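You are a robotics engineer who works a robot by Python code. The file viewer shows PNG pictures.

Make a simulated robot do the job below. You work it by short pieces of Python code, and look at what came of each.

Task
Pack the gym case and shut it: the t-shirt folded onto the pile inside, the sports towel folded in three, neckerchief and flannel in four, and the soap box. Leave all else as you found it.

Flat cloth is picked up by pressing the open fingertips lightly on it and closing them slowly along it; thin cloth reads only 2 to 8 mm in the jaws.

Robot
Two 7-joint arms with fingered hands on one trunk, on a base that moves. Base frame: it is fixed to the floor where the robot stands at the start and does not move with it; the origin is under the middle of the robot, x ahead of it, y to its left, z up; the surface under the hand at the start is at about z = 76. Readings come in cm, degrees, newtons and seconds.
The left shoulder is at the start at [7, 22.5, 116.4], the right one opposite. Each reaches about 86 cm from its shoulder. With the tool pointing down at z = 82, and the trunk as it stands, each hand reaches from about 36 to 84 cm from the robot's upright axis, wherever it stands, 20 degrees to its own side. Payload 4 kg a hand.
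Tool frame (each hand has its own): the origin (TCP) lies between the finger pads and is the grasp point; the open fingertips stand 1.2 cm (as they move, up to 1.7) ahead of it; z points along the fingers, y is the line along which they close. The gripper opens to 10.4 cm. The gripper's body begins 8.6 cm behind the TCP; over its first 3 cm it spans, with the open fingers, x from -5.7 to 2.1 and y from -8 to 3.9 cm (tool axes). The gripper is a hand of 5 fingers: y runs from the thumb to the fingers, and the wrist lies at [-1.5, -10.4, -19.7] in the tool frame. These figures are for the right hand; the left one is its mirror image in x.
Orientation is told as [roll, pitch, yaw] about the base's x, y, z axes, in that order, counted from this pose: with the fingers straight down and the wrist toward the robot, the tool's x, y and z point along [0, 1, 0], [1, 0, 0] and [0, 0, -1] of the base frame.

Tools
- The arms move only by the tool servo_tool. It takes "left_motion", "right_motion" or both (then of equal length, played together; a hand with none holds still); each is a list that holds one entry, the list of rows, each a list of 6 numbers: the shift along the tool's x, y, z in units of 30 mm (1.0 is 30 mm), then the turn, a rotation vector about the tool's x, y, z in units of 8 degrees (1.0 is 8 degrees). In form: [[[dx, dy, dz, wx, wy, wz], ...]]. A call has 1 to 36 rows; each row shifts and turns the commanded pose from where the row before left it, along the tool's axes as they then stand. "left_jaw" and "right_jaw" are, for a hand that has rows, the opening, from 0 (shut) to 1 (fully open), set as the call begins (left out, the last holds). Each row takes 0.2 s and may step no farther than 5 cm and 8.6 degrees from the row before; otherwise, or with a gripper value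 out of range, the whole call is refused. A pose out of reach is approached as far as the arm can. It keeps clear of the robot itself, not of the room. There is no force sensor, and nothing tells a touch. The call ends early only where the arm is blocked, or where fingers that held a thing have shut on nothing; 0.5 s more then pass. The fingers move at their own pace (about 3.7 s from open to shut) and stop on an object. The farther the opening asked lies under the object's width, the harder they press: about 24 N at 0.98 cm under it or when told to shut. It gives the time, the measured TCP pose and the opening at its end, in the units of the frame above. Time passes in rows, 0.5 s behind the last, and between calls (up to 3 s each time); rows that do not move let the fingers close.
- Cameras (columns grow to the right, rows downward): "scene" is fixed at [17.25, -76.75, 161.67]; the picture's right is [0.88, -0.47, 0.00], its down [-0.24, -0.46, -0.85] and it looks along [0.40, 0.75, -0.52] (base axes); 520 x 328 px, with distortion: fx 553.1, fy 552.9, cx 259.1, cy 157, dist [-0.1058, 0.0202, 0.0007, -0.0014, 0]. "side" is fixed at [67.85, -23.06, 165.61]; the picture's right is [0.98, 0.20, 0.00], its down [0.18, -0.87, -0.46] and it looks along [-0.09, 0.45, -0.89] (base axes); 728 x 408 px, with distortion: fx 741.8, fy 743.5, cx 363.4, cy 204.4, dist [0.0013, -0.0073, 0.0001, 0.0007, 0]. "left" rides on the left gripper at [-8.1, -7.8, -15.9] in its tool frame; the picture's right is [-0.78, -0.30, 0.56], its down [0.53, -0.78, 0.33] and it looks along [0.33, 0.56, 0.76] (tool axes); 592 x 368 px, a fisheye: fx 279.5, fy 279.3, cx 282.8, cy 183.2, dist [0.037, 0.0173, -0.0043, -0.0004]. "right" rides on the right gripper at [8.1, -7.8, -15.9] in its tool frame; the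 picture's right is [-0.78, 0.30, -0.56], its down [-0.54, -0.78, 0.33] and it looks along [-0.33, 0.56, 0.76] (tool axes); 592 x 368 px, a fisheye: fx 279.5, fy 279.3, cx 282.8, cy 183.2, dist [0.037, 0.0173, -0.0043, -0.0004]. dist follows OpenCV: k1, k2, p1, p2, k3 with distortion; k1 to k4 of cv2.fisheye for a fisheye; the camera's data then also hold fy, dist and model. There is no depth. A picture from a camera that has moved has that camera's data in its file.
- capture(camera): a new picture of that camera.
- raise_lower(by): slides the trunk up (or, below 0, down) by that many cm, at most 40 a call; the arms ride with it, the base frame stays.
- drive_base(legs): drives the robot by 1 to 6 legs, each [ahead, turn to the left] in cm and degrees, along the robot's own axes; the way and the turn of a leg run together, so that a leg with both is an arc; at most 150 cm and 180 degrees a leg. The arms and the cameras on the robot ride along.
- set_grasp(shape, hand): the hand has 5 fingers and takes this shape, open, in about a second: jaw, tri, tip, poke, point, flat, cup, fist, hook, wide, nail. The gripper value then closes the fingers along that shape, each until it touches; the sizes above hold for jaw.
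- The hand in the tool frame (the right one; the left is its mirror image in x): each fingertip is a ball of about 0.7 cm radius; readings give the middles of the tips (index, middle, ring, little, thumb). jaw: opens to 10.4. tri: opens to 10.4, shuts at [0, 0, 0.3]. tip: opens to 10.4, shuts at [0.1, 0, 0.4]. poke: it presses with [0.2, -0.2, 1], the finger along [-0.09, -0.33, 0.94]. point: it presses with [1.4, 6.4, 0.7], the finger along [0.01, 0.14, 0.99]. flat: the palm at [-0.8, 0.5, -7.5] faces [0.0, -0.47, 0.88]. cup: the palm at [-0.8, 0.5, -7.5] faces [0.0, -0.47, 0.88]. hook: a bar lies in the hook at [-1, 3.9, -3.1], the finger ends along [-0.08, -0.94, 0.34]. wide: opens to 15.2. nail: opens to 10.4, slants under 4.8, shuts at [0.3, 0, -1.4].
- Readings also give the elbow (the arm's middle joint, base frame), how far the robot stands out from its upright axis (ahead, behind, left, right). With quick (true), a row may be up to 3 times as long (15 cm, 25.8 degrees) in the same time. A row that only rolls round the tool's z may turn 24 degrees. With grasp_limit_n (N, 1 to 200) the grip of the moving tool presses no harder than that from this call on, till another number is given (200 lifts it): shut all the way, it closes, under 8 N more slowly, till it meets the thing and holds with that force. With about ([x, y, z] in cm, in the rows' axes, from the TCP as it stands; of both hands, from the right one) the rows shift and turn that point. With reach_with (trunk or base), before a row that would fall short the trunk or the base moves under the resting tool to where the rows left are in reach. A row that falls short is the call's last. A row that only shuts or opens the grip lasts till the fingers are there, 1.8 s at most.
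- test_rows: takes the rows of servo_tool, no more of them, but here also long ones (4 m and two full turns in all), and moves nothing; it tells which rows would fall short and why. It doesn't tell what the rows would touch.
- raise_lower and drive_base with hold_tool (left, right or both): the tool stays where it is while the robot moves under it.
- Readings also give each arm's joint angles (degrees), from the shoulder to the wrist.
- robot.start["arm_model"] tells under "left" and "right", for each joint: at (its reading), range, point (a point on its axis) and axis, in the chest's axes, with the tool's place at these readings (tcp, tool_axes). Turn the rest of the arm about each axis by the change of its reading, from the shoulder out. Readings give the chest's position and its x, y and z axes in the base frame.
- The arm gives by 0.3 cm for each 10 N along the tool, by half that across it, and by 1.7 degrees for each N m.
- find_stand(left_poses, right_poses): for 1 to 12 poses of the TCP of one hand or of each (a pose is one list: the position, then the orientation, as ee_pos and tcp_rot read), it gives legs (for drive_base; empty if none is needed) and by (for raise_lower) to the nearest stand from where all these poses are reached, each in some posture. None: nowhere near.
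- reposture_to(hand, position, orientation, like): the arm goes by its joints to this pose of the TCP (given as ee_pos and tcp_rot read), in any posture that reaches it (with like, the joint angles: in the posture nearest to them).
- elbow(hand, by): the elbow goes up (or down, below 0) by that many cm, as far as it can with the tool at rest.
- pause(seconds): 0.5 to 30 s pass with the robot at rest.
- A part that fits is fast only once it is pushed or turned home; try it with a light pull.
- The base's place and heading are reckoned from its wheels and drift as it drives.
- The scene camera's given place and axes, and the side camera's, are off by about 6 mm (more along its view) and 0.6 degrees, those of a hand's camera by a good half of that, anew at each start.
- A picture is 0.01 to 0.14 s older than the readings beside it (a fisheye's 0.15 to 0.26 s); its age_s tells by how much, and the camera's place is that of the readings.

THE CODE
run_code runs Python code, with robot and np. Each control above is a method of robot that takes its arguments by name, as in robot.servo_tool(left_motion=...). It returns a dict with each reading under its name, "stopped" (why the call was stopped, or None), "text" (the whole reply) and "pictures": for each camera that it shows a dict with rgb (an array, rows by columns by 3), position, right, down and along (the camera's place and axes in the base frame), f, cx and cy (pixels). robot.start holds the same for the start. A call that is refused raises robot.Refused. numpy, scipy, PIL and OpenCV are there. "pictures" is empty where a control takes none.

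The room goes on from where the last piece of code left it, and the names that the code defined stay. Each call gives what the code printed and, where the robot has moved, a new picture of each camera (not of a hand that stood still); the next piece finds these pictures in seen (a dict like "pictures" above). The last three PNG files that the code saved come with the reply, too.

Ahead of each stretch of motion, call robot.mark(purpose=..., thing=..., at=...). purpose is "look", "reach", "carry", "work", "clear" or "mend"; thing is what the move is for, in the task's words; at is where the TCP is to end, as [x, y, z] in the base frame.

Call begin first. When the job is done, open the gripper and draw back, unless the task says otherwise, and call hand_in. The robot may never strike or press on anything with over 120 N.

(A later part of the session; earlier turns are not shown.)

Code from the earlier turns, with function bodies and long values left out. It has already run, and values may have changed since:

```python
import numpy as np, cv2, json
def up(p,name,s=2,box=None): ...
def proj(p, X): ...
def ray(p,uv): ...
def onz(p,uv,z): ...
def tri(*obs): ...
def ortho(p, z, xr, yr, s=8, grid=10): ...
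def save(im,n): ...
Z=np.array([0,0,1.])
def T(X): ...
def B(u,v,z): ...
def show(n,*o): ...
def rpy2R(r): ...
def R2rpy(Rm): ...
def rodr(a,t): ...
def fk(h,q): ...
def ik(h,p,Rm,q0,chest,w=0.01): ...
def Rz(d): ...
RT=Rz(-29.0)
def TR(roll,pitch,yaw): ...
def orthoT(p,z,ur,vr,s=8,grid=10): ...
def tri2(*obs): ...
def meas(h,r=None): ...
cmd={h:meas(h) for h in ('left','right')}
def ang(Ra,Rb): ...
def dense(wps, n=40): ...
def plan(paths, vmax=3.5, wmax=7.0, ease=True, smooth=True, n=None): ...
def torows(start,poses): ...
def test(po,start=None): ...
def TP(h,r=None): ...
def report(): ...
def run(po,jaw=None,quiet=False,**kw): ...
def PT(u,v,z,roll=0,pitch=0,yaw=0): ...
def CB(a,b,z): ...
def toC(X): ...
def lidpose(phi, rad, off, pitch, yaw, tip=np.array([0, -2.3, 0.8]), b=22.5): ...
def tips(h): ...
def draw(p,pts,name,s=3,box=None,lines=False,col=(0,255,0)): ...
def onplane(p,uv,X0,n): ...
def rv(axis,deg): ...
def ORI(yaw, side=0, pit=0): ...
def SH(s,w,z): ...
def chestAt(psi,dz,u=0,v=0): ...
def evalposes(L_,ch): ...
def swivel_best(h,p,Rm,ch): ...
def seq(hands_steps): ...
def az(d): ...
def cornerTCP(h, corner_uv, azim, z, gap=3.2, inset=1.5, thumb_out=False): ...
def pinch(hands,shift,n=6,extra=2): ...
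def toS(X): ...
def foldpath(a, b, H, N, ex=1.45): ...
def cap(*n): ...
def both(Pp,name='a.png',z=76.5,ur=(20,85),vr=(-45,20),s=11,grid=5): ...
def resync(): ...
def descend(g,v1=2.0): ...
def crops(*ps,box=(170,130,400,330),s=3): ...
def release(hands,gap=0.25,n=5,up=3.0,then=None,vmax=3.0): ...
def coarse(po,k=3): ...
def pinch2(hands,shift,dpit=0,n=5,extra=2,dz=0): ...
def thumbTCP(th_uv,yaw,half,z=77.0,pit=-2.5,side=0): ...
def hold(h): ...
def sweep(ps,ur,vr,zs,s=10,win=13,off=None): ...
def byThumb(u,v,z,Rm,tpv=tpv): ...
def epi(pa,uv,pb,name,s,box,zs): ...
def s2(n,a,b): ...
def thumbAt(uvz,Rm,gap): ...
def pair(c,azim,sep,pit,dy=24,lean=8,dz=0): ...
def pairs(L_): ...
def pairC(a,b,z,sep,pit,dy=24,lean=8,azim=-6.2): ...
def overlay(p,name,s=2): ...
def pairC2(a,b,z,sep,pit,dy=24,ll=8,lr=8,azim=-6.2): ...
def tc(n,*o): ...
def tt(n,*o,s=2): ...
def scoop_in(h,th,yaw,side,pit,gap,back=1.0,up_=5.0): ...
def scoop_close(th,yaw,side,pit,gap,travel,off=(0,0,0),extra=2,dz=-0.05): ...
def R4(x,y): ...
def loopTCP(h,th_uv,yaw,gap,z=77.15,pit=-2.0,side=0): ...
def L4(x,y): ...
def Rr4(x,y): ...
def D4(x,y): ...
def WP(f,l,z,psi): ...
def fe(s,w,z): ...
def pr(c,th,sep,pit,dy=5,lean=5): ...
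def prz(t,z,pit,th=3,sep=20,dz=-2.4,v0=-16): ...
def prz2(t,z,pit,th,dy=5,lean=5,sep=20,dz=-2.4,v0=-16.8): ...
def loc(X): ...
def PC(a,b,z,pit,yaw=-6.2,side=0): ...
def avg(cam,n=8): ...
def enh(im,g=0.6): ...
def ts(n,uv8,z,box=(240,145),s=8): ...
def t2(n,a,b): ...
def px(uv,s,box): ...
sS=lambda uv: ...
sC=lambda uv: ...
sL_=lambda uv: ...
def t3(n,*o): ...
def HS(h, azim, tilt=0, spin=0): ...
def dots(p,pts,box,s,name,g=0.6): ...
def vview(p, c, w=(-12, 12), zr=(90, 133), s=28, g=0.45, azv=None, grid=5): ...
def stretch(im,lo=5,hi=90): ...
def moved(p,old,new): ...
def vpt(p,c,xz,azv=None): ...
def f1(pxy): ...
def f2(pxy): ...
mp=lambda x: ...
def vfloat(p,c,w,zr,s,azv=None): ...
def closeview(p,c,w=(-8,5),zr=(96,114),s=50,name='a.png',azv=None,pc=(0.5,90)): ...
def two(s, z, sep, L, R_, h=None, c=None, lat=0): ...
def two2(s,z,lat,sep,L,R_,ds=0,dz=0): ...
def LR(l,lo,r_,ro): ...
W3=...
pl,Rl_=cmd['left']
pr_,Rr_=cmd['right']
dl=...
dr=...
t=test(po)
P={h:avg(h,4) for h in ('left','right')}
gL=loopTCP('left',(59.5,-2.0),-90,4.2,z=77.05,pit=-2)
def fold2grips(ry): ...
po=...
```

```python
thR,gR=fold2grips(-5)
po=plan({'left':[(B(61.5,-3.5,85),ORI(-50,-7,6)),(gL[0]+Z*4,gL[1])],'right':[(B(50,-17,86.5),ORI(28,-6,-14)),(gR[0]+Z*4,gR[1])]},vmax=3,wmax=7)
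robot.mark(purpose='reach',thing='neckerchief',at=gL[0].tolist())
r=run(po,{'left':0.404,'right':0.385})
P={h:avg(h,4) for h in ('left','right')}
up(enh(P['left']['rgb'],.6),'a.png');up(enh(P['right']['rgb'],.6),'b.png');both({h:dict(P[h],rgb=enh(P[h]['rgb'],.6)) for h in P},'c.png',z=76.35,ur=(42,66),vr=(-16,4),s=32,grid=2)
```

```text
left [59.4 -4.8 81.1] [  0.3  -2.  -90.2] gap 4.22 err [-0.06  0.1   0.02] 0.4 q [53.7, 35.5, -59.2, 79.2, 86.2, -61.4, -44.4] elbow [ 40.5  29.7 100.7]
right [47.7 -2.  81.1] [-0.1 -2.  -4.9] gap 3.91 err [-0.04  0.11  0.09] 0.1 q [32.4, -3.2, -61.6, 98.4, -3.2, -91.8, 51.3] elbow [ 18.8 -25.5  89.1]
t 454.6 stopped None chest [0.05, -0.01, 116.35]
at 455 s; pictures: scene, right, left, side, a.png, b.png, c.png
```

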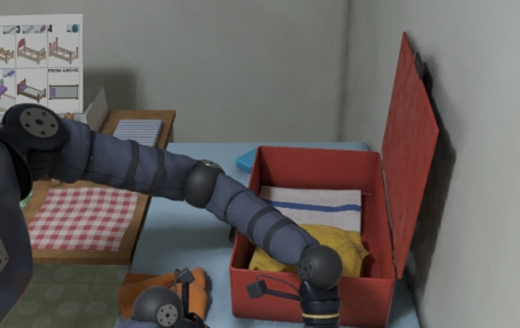

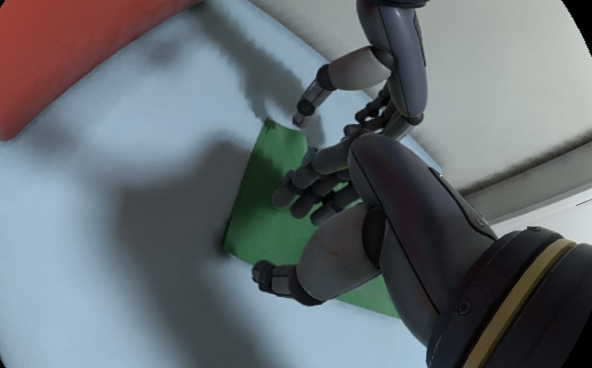

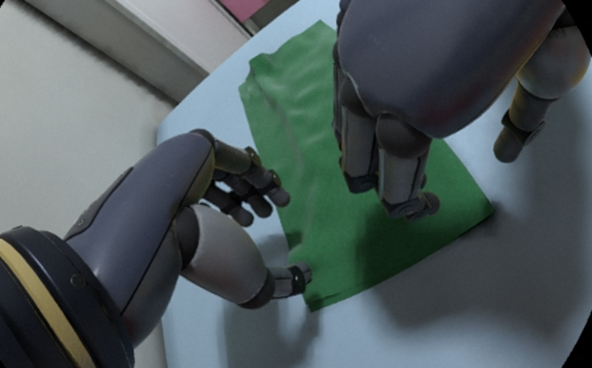

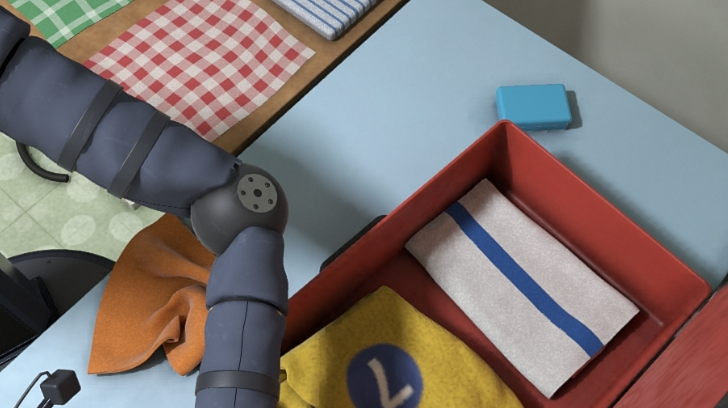

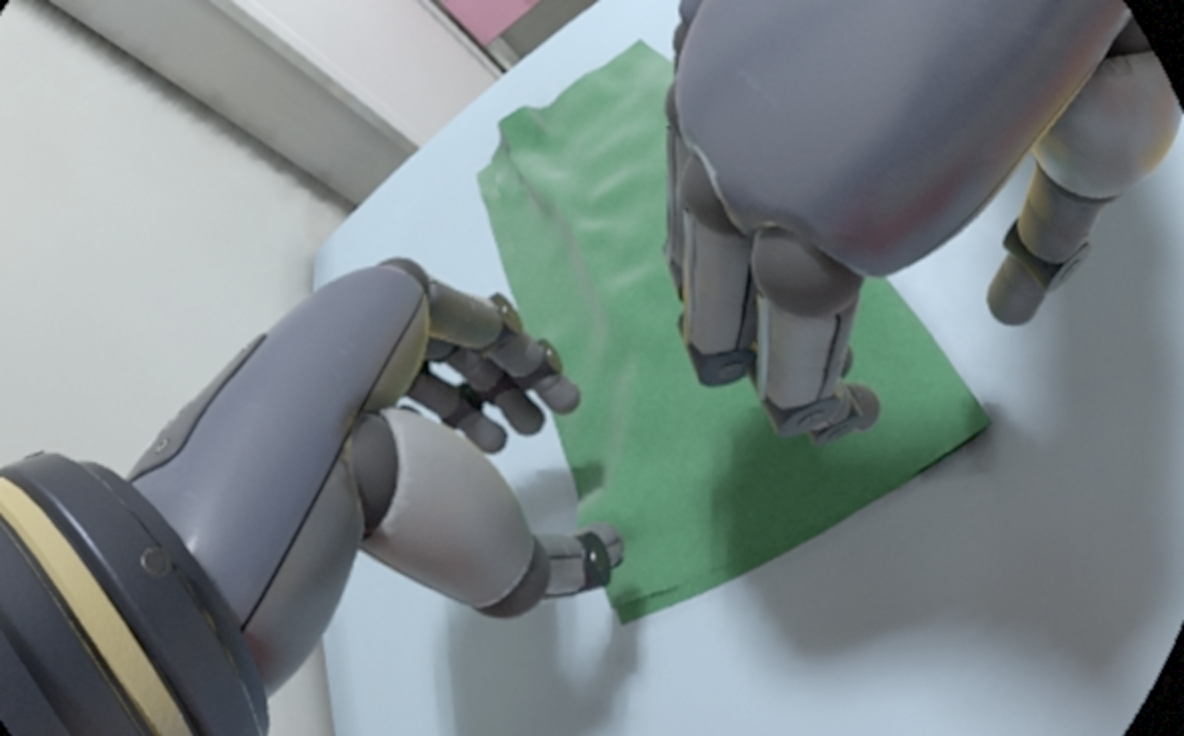

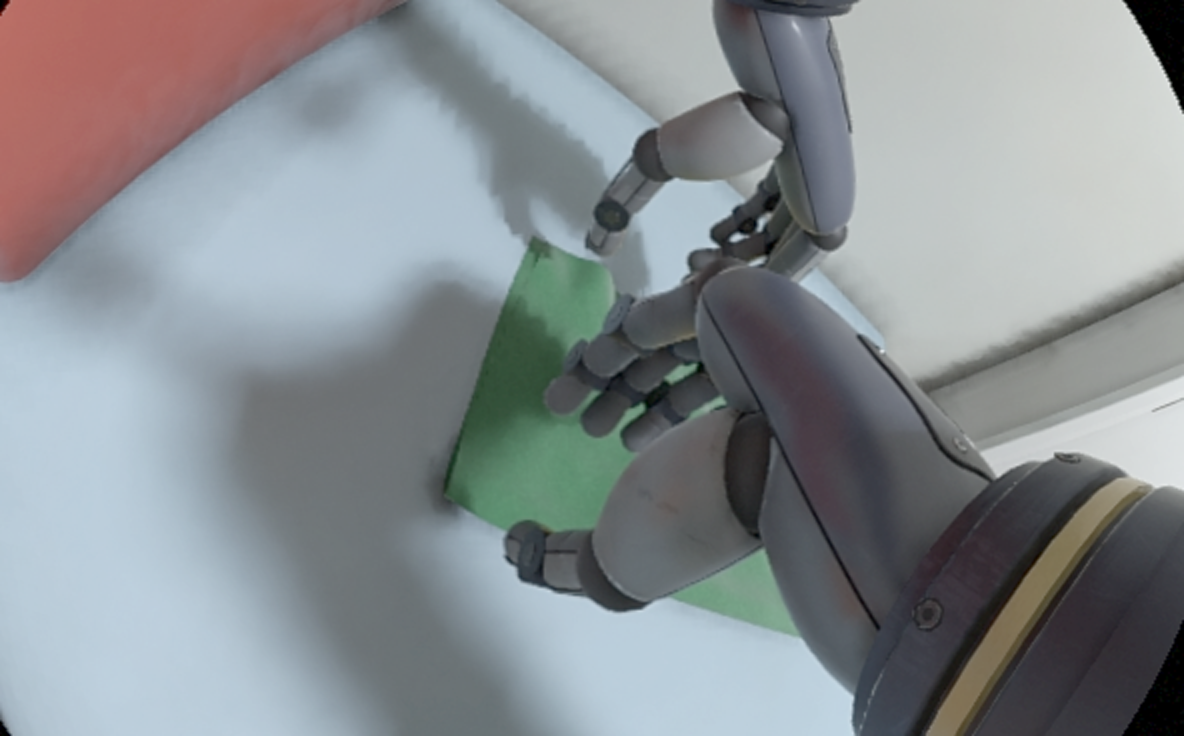

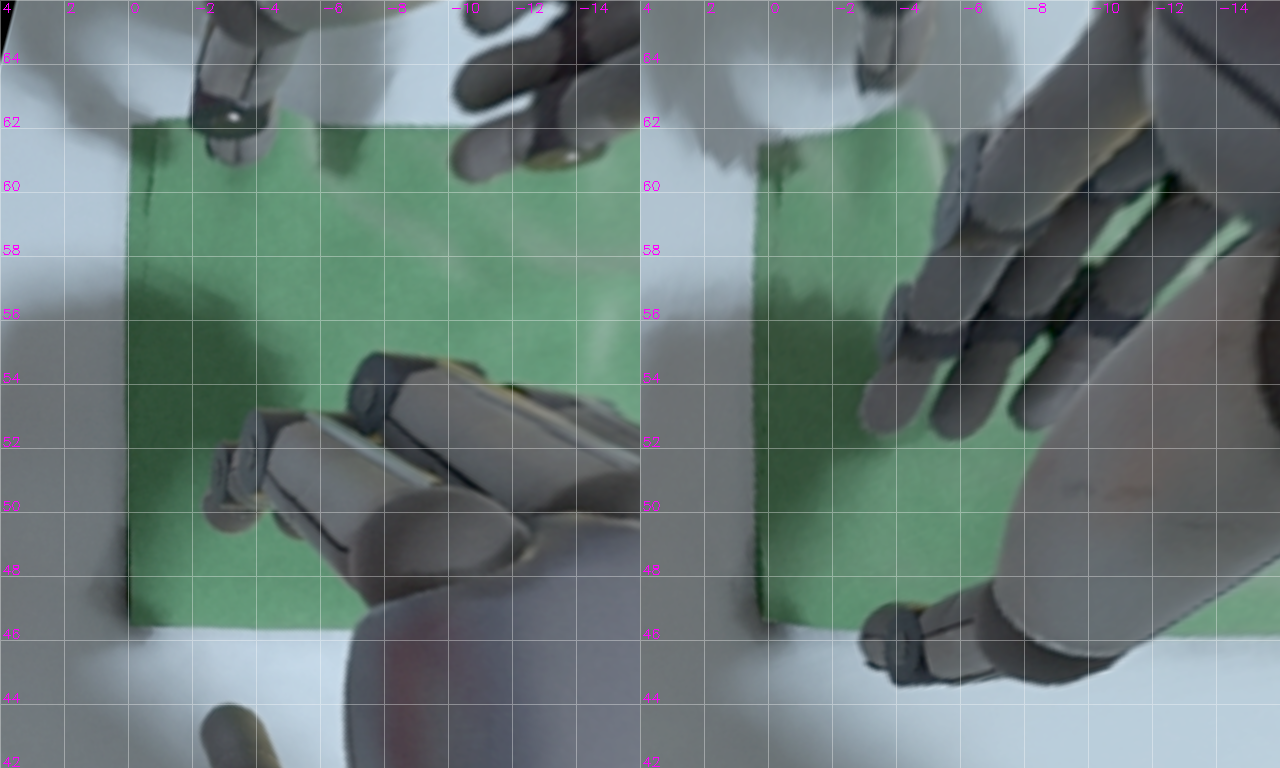

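```python
gL=loopTCP('left',(59.6,-1.9),-90,4.2,z=77.05,pit=-2)
thR=np.array([45.0,-1.8,76.62]);gR=thumbAt(thR,ORI(-5,0,-2),3.9)
po=seq([({'left':[(gL[0]+Z*0.9,gL[1])],'right':[(gR[0]+Z*0.9,gR[1])]},dict(vmax=1.3)),({'left':[gL],'right':[gR]},dict(vmax=0.35,ease=False))])
robot.mark(purpose='reach',thing='neckerchief',at=gL[0].tolist())
r=run(po);print([T(x) for x in tips('left')],[T(x) for x in tips('right')])
robot.mark(purpose='work',thing='neckerchief',at=gL[0].tolist())
r=pinch2(['left','right'],{'left':-1.8,'right':-1.0},dpit={'left':0,'right':-5},n=7);print(hold('left'),hold('right'))
P={h:avg(h,4) for h in ('left','right')}
up(enh(P['left']['rgb'],.55),'a.png');up(enh(P['right']['rgb'],.55),'b.png')
```

```text
left [59.5 -4.8 77.3] [  0.2  -1.9 -90. ] gap 4.24 err [-0.13  0.03  0.27] 0.2 q [51.0, 33.7, -59.7, 74.9, 85.9, -58.5, -48.5] elbow [40.  29.  99.3]
right [47.6 -1.9 77.3] [ 0.1 -2.  -4.7] gap 3.94 err [-0.11  0.13  0.33] 0.3 q [32.6, -0.9, -66.0, 94.6, -2.4, -86.0, 56.1] elbow [ 18.5 -26.7  89.1]
t 456.3 stopped None chest [-0.03, 0.03, 116.38]
[array([58.9, -7.5, 77. ]), array([60.5, -7.5, 77. ]), array([62.3, -7.6, 77.3]), array([63.6, -7.8, 78.7]), array([59.5, -1.9, 76.9])] [array([50.4, -1.6, 77. ]), array([50.2, -3.2, 76.9]), array([50.2, -4.9, 77.4]), array([50.2, -6.4, 78.6]), array([44.8, -1.8, 76.9])]
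left [59.4 -6.6 77.4] [  0.2  -2.  -90.1] gap 0.0 err [-0.2   0.02  0.3 ] 0.2 q [51.7, 31.3, -60.2, 73.6, 84.7, -58.3, -47.3] elbow [40.3 27.6 99.1]
right [48.6 -2.1 77.2] [-0.1 -7.  -5. ] gap 0.0 err [-0.09  0.04  0.26] 0.1 q [32.1, -0.1, -67.5, 94.5, -7.2, -82.7, 58.2] elbow [ 18.1 -27.   88.8]
t 458.6 stopped None chest [-0.04, 0.04, 116.36]
left [[-0.41, 0.39, 0.43], [1.27, 0.28, 0.5], [2.69, 0.03, 0.05], [4.29, 0.19, -1.22], [0.11, -0.97, 0.3]]
right [[0.58, 0.44, 0.43], [-1.14, 0.03, 0.37], [-2.85, 0.0, 0.01], [-4.33, 0.22, -1.2], [-0.03, -0.28, 0.2]]
[1.46, 1.72] [0.97, 1.16]
at 459 s; pictures: scene, right, left, side, a.png, b.png
```

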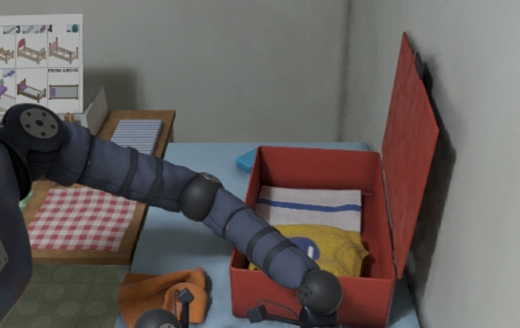

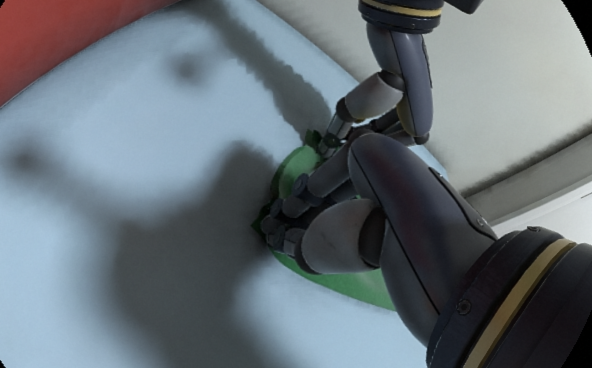

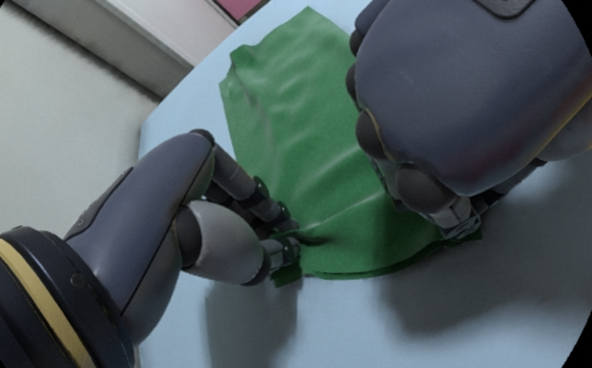

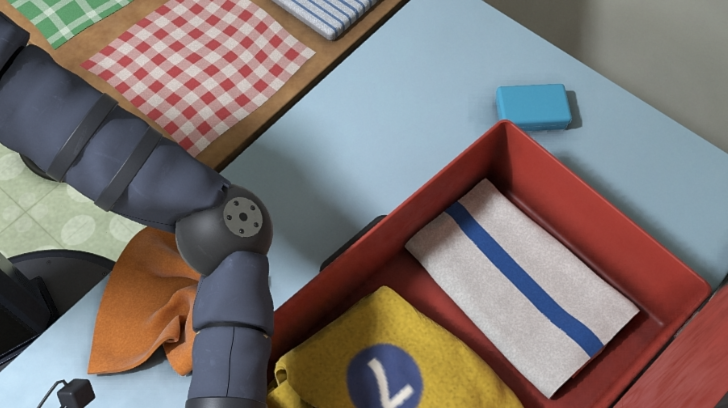

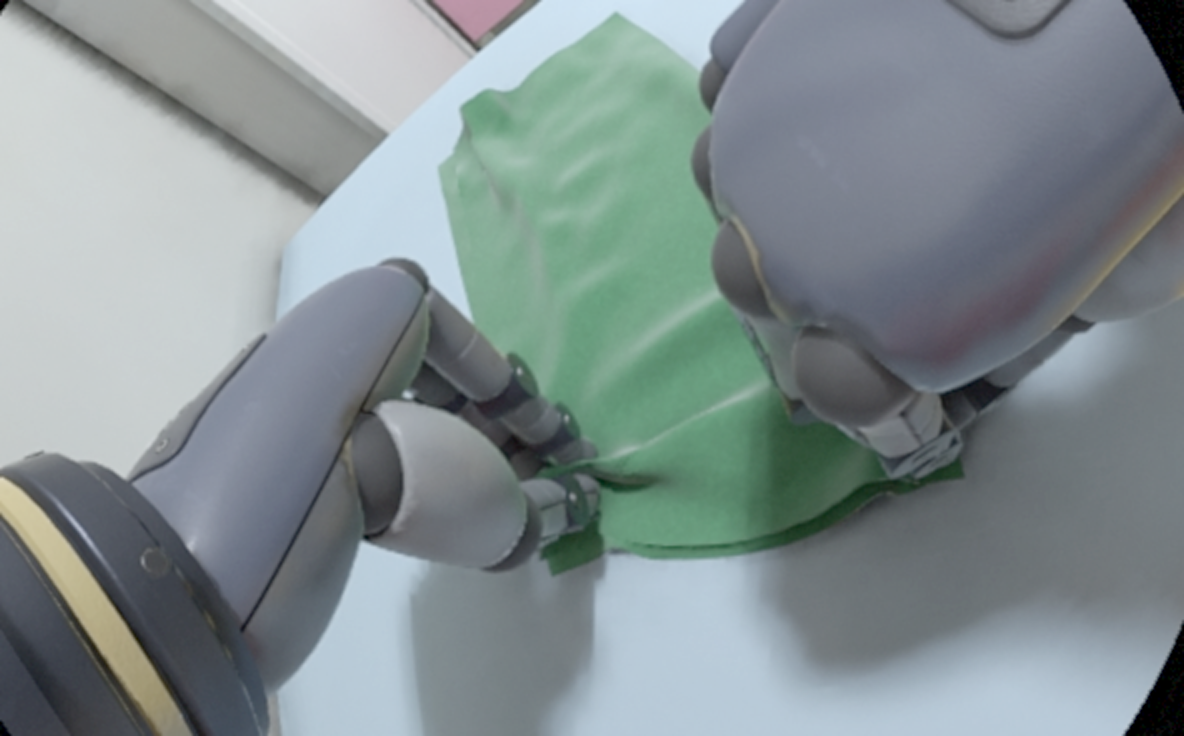

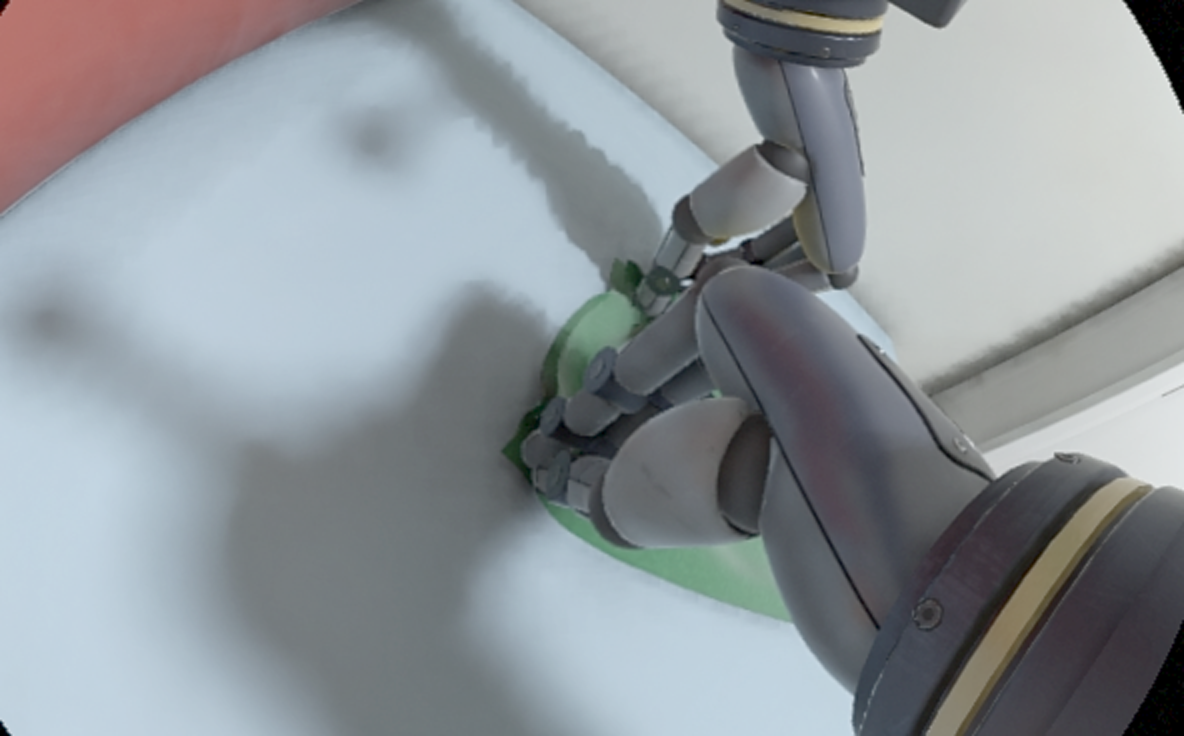

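```python
po={h:[(cmd[h][0]+Z*z+RT@np.array([0,-0.15*z,0]),cmd[h][1]) for z in (0.4,1.1,1.9,2.6)] for h in ('left','right')}
robot.mark(purpose='work',thing='neckerchief',at=po['left'][-1][0].tolist())
r=run(po);print(hold('left'),hold('right'),r['right_fingertips'])
P={h:avg(h,6) for h in ('left','right')}
up(enh(P['left']['rgb'],.5),'a.png',4,(240,120,540,330));up(enh(P['right']['rgb'],.5),'b.png',5,(200,100,420,330))
```

```text
left [59.5 -6.9 79.8] [  0.1  -1.9 -90. ] gap 0.0 err [-0.08  0.13  0.12] 0.1 q [54.3, 32.2, -61.1, 75.8, 85.4, -59.7, -44.4] elbow [ 40.9  27.9 100.3]
right [48.6 -2.4 79.7] [-0.1 -6.9 -5. ] gap 0.0 err [-0.08  0.09  0.08] 0.1 q [33.3, -0.2, -66.1, 97.6, -5.9, -86.3, 56.4] elbow [ 18.7 -27.1  89.2]
t 460.1 stopped None chest [0.03, 0.0, 116.37]
[1.46, 1.65] [0.93, 1.11] [[0.64, 0.49, 0.43], [-1.06, 0.17, 0.38], [-2.75, 0.29, 0.04], [-4.31, 0.51, -1.14], [-0.01, -0.16, 0.26]]
at 460 s; pictures: scene, right, left, side, a.png, b.png
```

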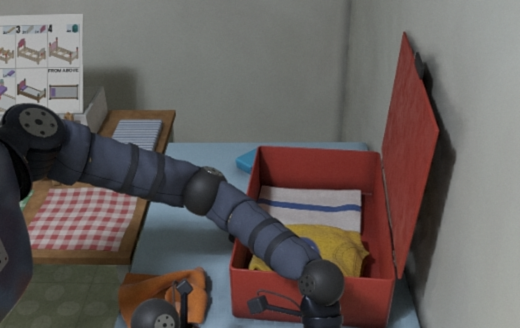

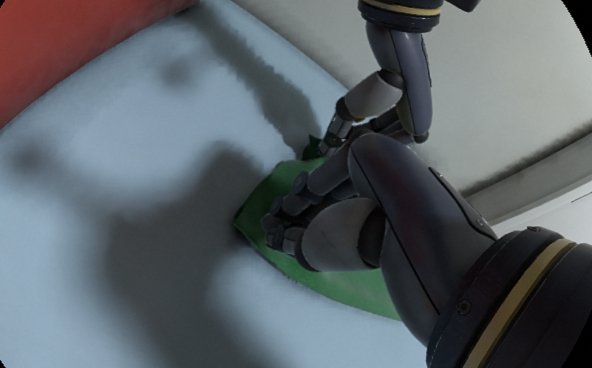

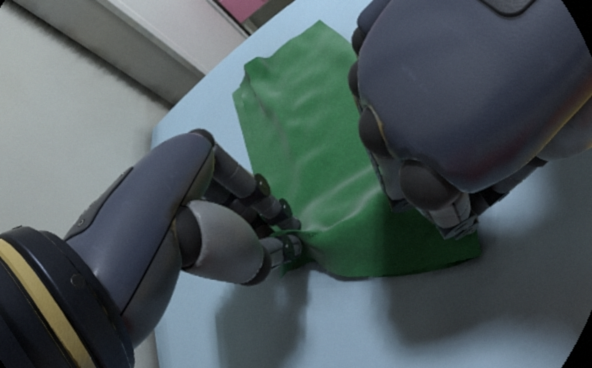

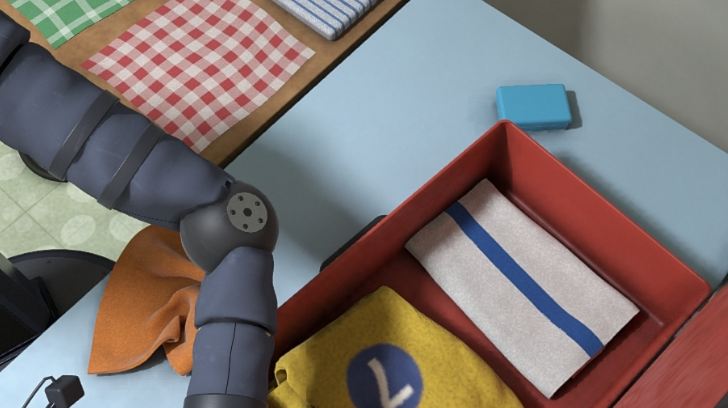

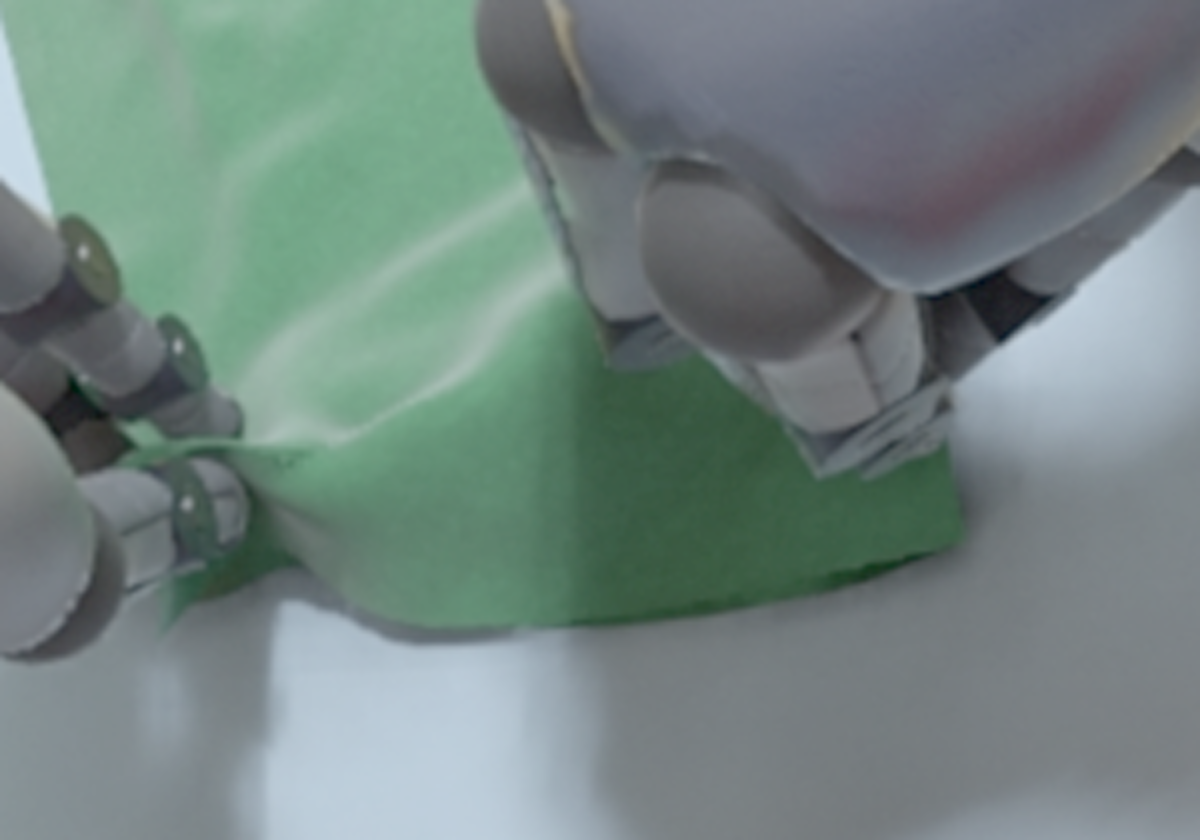

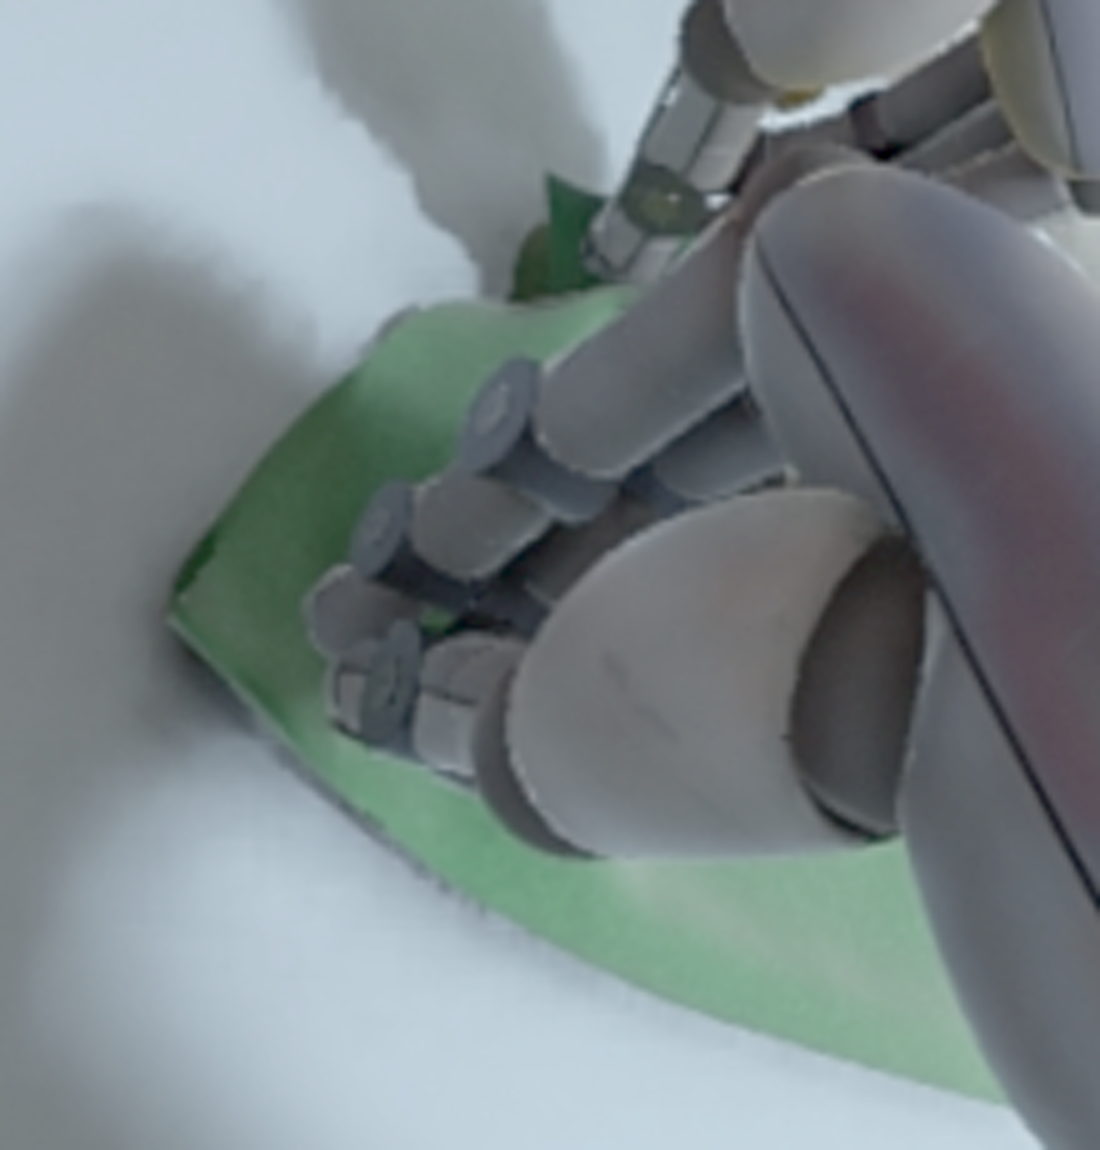

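```python
both({h:dict(P[h],rgb=enh(P[h]['rgb'],.5)) for h in P},'c.png',z=76.5,ur=(42,66),vr=(-16,4),s=32,grid=2)
both({h:dict(P[h],rgb=enh(P[h]['rgb'],.5)) for h in P},'a.png',z=76.4,ur=(40,68),vr=(-37,4),s=17,grid=5)
```

```text
at 460 s; pictures: c.png, a.png
```

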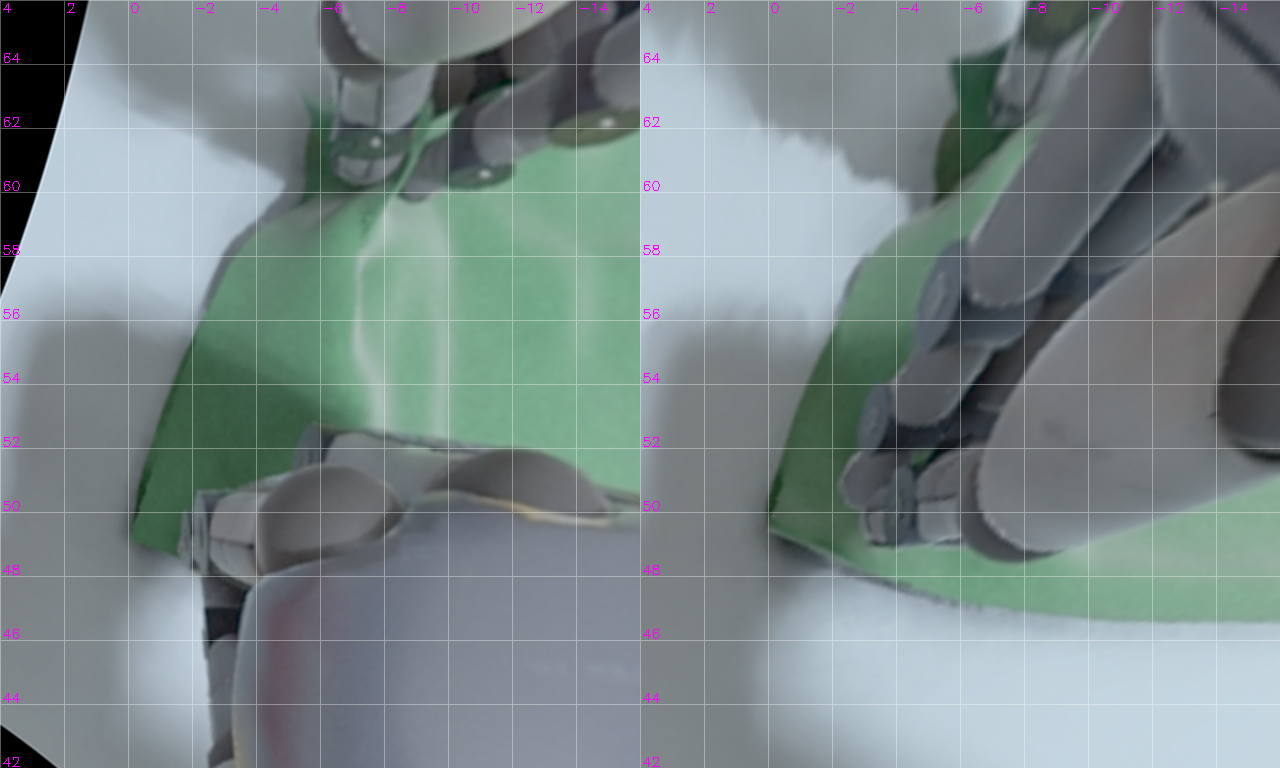

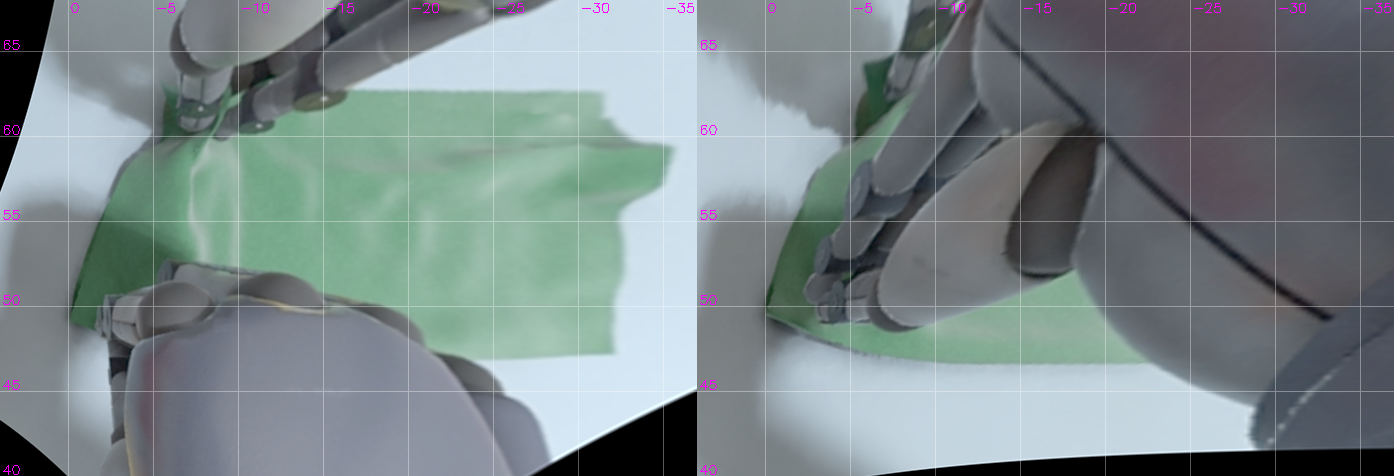

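```python
X,e=tri((P['left'],px((965,543),4,(240,120))),(P['right'],px((170,612),5,(200,100))));print(T(X),e,T(P['left']['position']),T(P['right']['position']))
Pa={h:avg(h,20) for h in ('left','right')}
up(enh(Pa['right']['rgb'],.45),'a.png',12,(222,195,300,290));up(enh(Pa['left']['rgb'],.45),'b.png',12,(420,220,505,290))
```

```text
[49.3  0.1 77. ] [0.08, 0.08] [51.4  1.5 95.4] [39.7  6.6 94.3]
at 460 s; pictures: a.png, b.png
```

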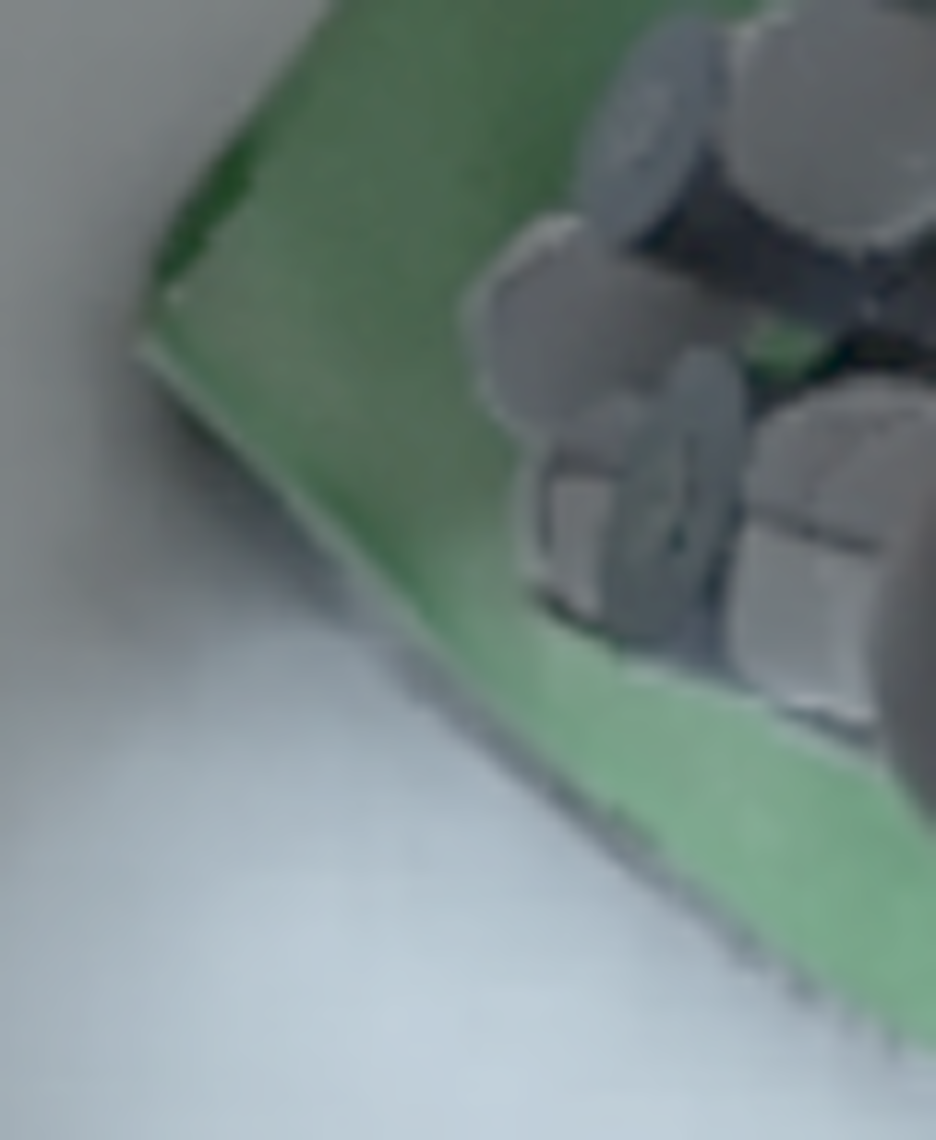

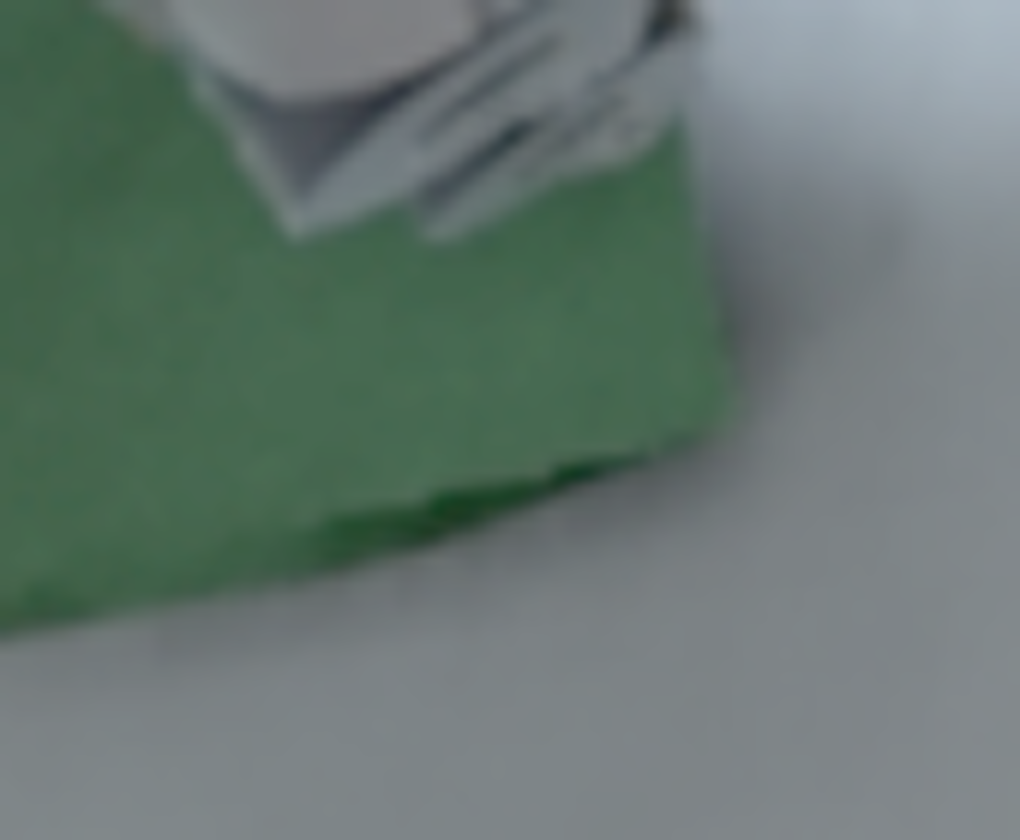

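```python
Rm=ORI(-15,0,0.3);gR=(B(49.6,-2.45,77.0),Rm)
po=seq([({'right':[(gR[0]+Z*2.3,Rm)]*1},dict(vmax=0.35,wmax=2)),({'right':[(gR[0]+Z*0.8,Rm)]},dict(vmax=0.8,ease=False)),({'right':[gR]},dict(vmax=0.35,ease=False))])
print(len(po['right']))
while len(po['right'])<11: po['right'].insert(3,po['right'][3])
robot.mark(purpose='mend',thing='neckerchief',at=gR[0].tolist())
r=run(po,{'right':0.35});print([T(x) for x in tips('right')])
up(enh(avg('right',5)['rgb'],.5),'a.png',5,(200,100,420,330))
r=pinch2(['right'],0.7,n=6);print(hold('left'),hold('right'))
up(enh(avg('right',5)['rgb'],.5),'b.png',5,(200,100,420,330))
```

```text
13
left [59.5 -6.9 79.7] [  0.1  -1.9 -90.1] gap 0.0 err [-0.11  0.1   0.09] 0.2 q [54.2, 32.1, -61.1, 75.7, 85.4, -59.6, -44.5] elbow [ 40.9  27.9 100.3]
right [49.6 -2.4 77.3] [ -0.1   0.1 -15.1] gap 3.64 err [-0.02  0.02  0.26] 0.2 q [43.8, -1.8, -74.5, 87.6, 6.4, -90.1, 73.0] elbow [ 23.2 -27.5  93. ]
t 463.4 stopped None chest [-0.0, 0.01, 116.39]
[array([52.2, -2.5, 76.8]), array([51.7, -4.1, 76.8]), array([51.2, -5.8, 77.2]), array([51.2, -7.2, 78.5]), array([47.1, -1.7, 76.9])]
left [59.5 -6.9 79.7] [  0.1  -1.9 -90. ] gap 0.0 err [-0.14  0.11  0.06] 0.1 q [54.2, 32.2, -61.1, 75.8, 85.4, -59.6, -44.4] elbow [ 40.9  27.9 100.3]
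right [48.9 -2.2 77.4] [ -0.1   0.  -15. ] gap 0.0 err [-0.01  0.06  0.35] 0.3 q [43.3, -1.7, -74.8, 88.9, 6.0, -91.1, 73.3] elbow [ 23.  -27.5  92.8]
t 465.5 stopped None chest [-0.0, 0.01, 116.38]
right [[0.63, 0.96, 0.36], [-1.12, 0.27, 0.58], [-2.78, 0.09, 0.07], [-4.34, 0.28, -1.16], [0.11, -0.18, 0.35]]
[1.44, 1.77] [1.25, 1.33]
at 466 s; pictures: scene, right, side, a.png, b.png
```

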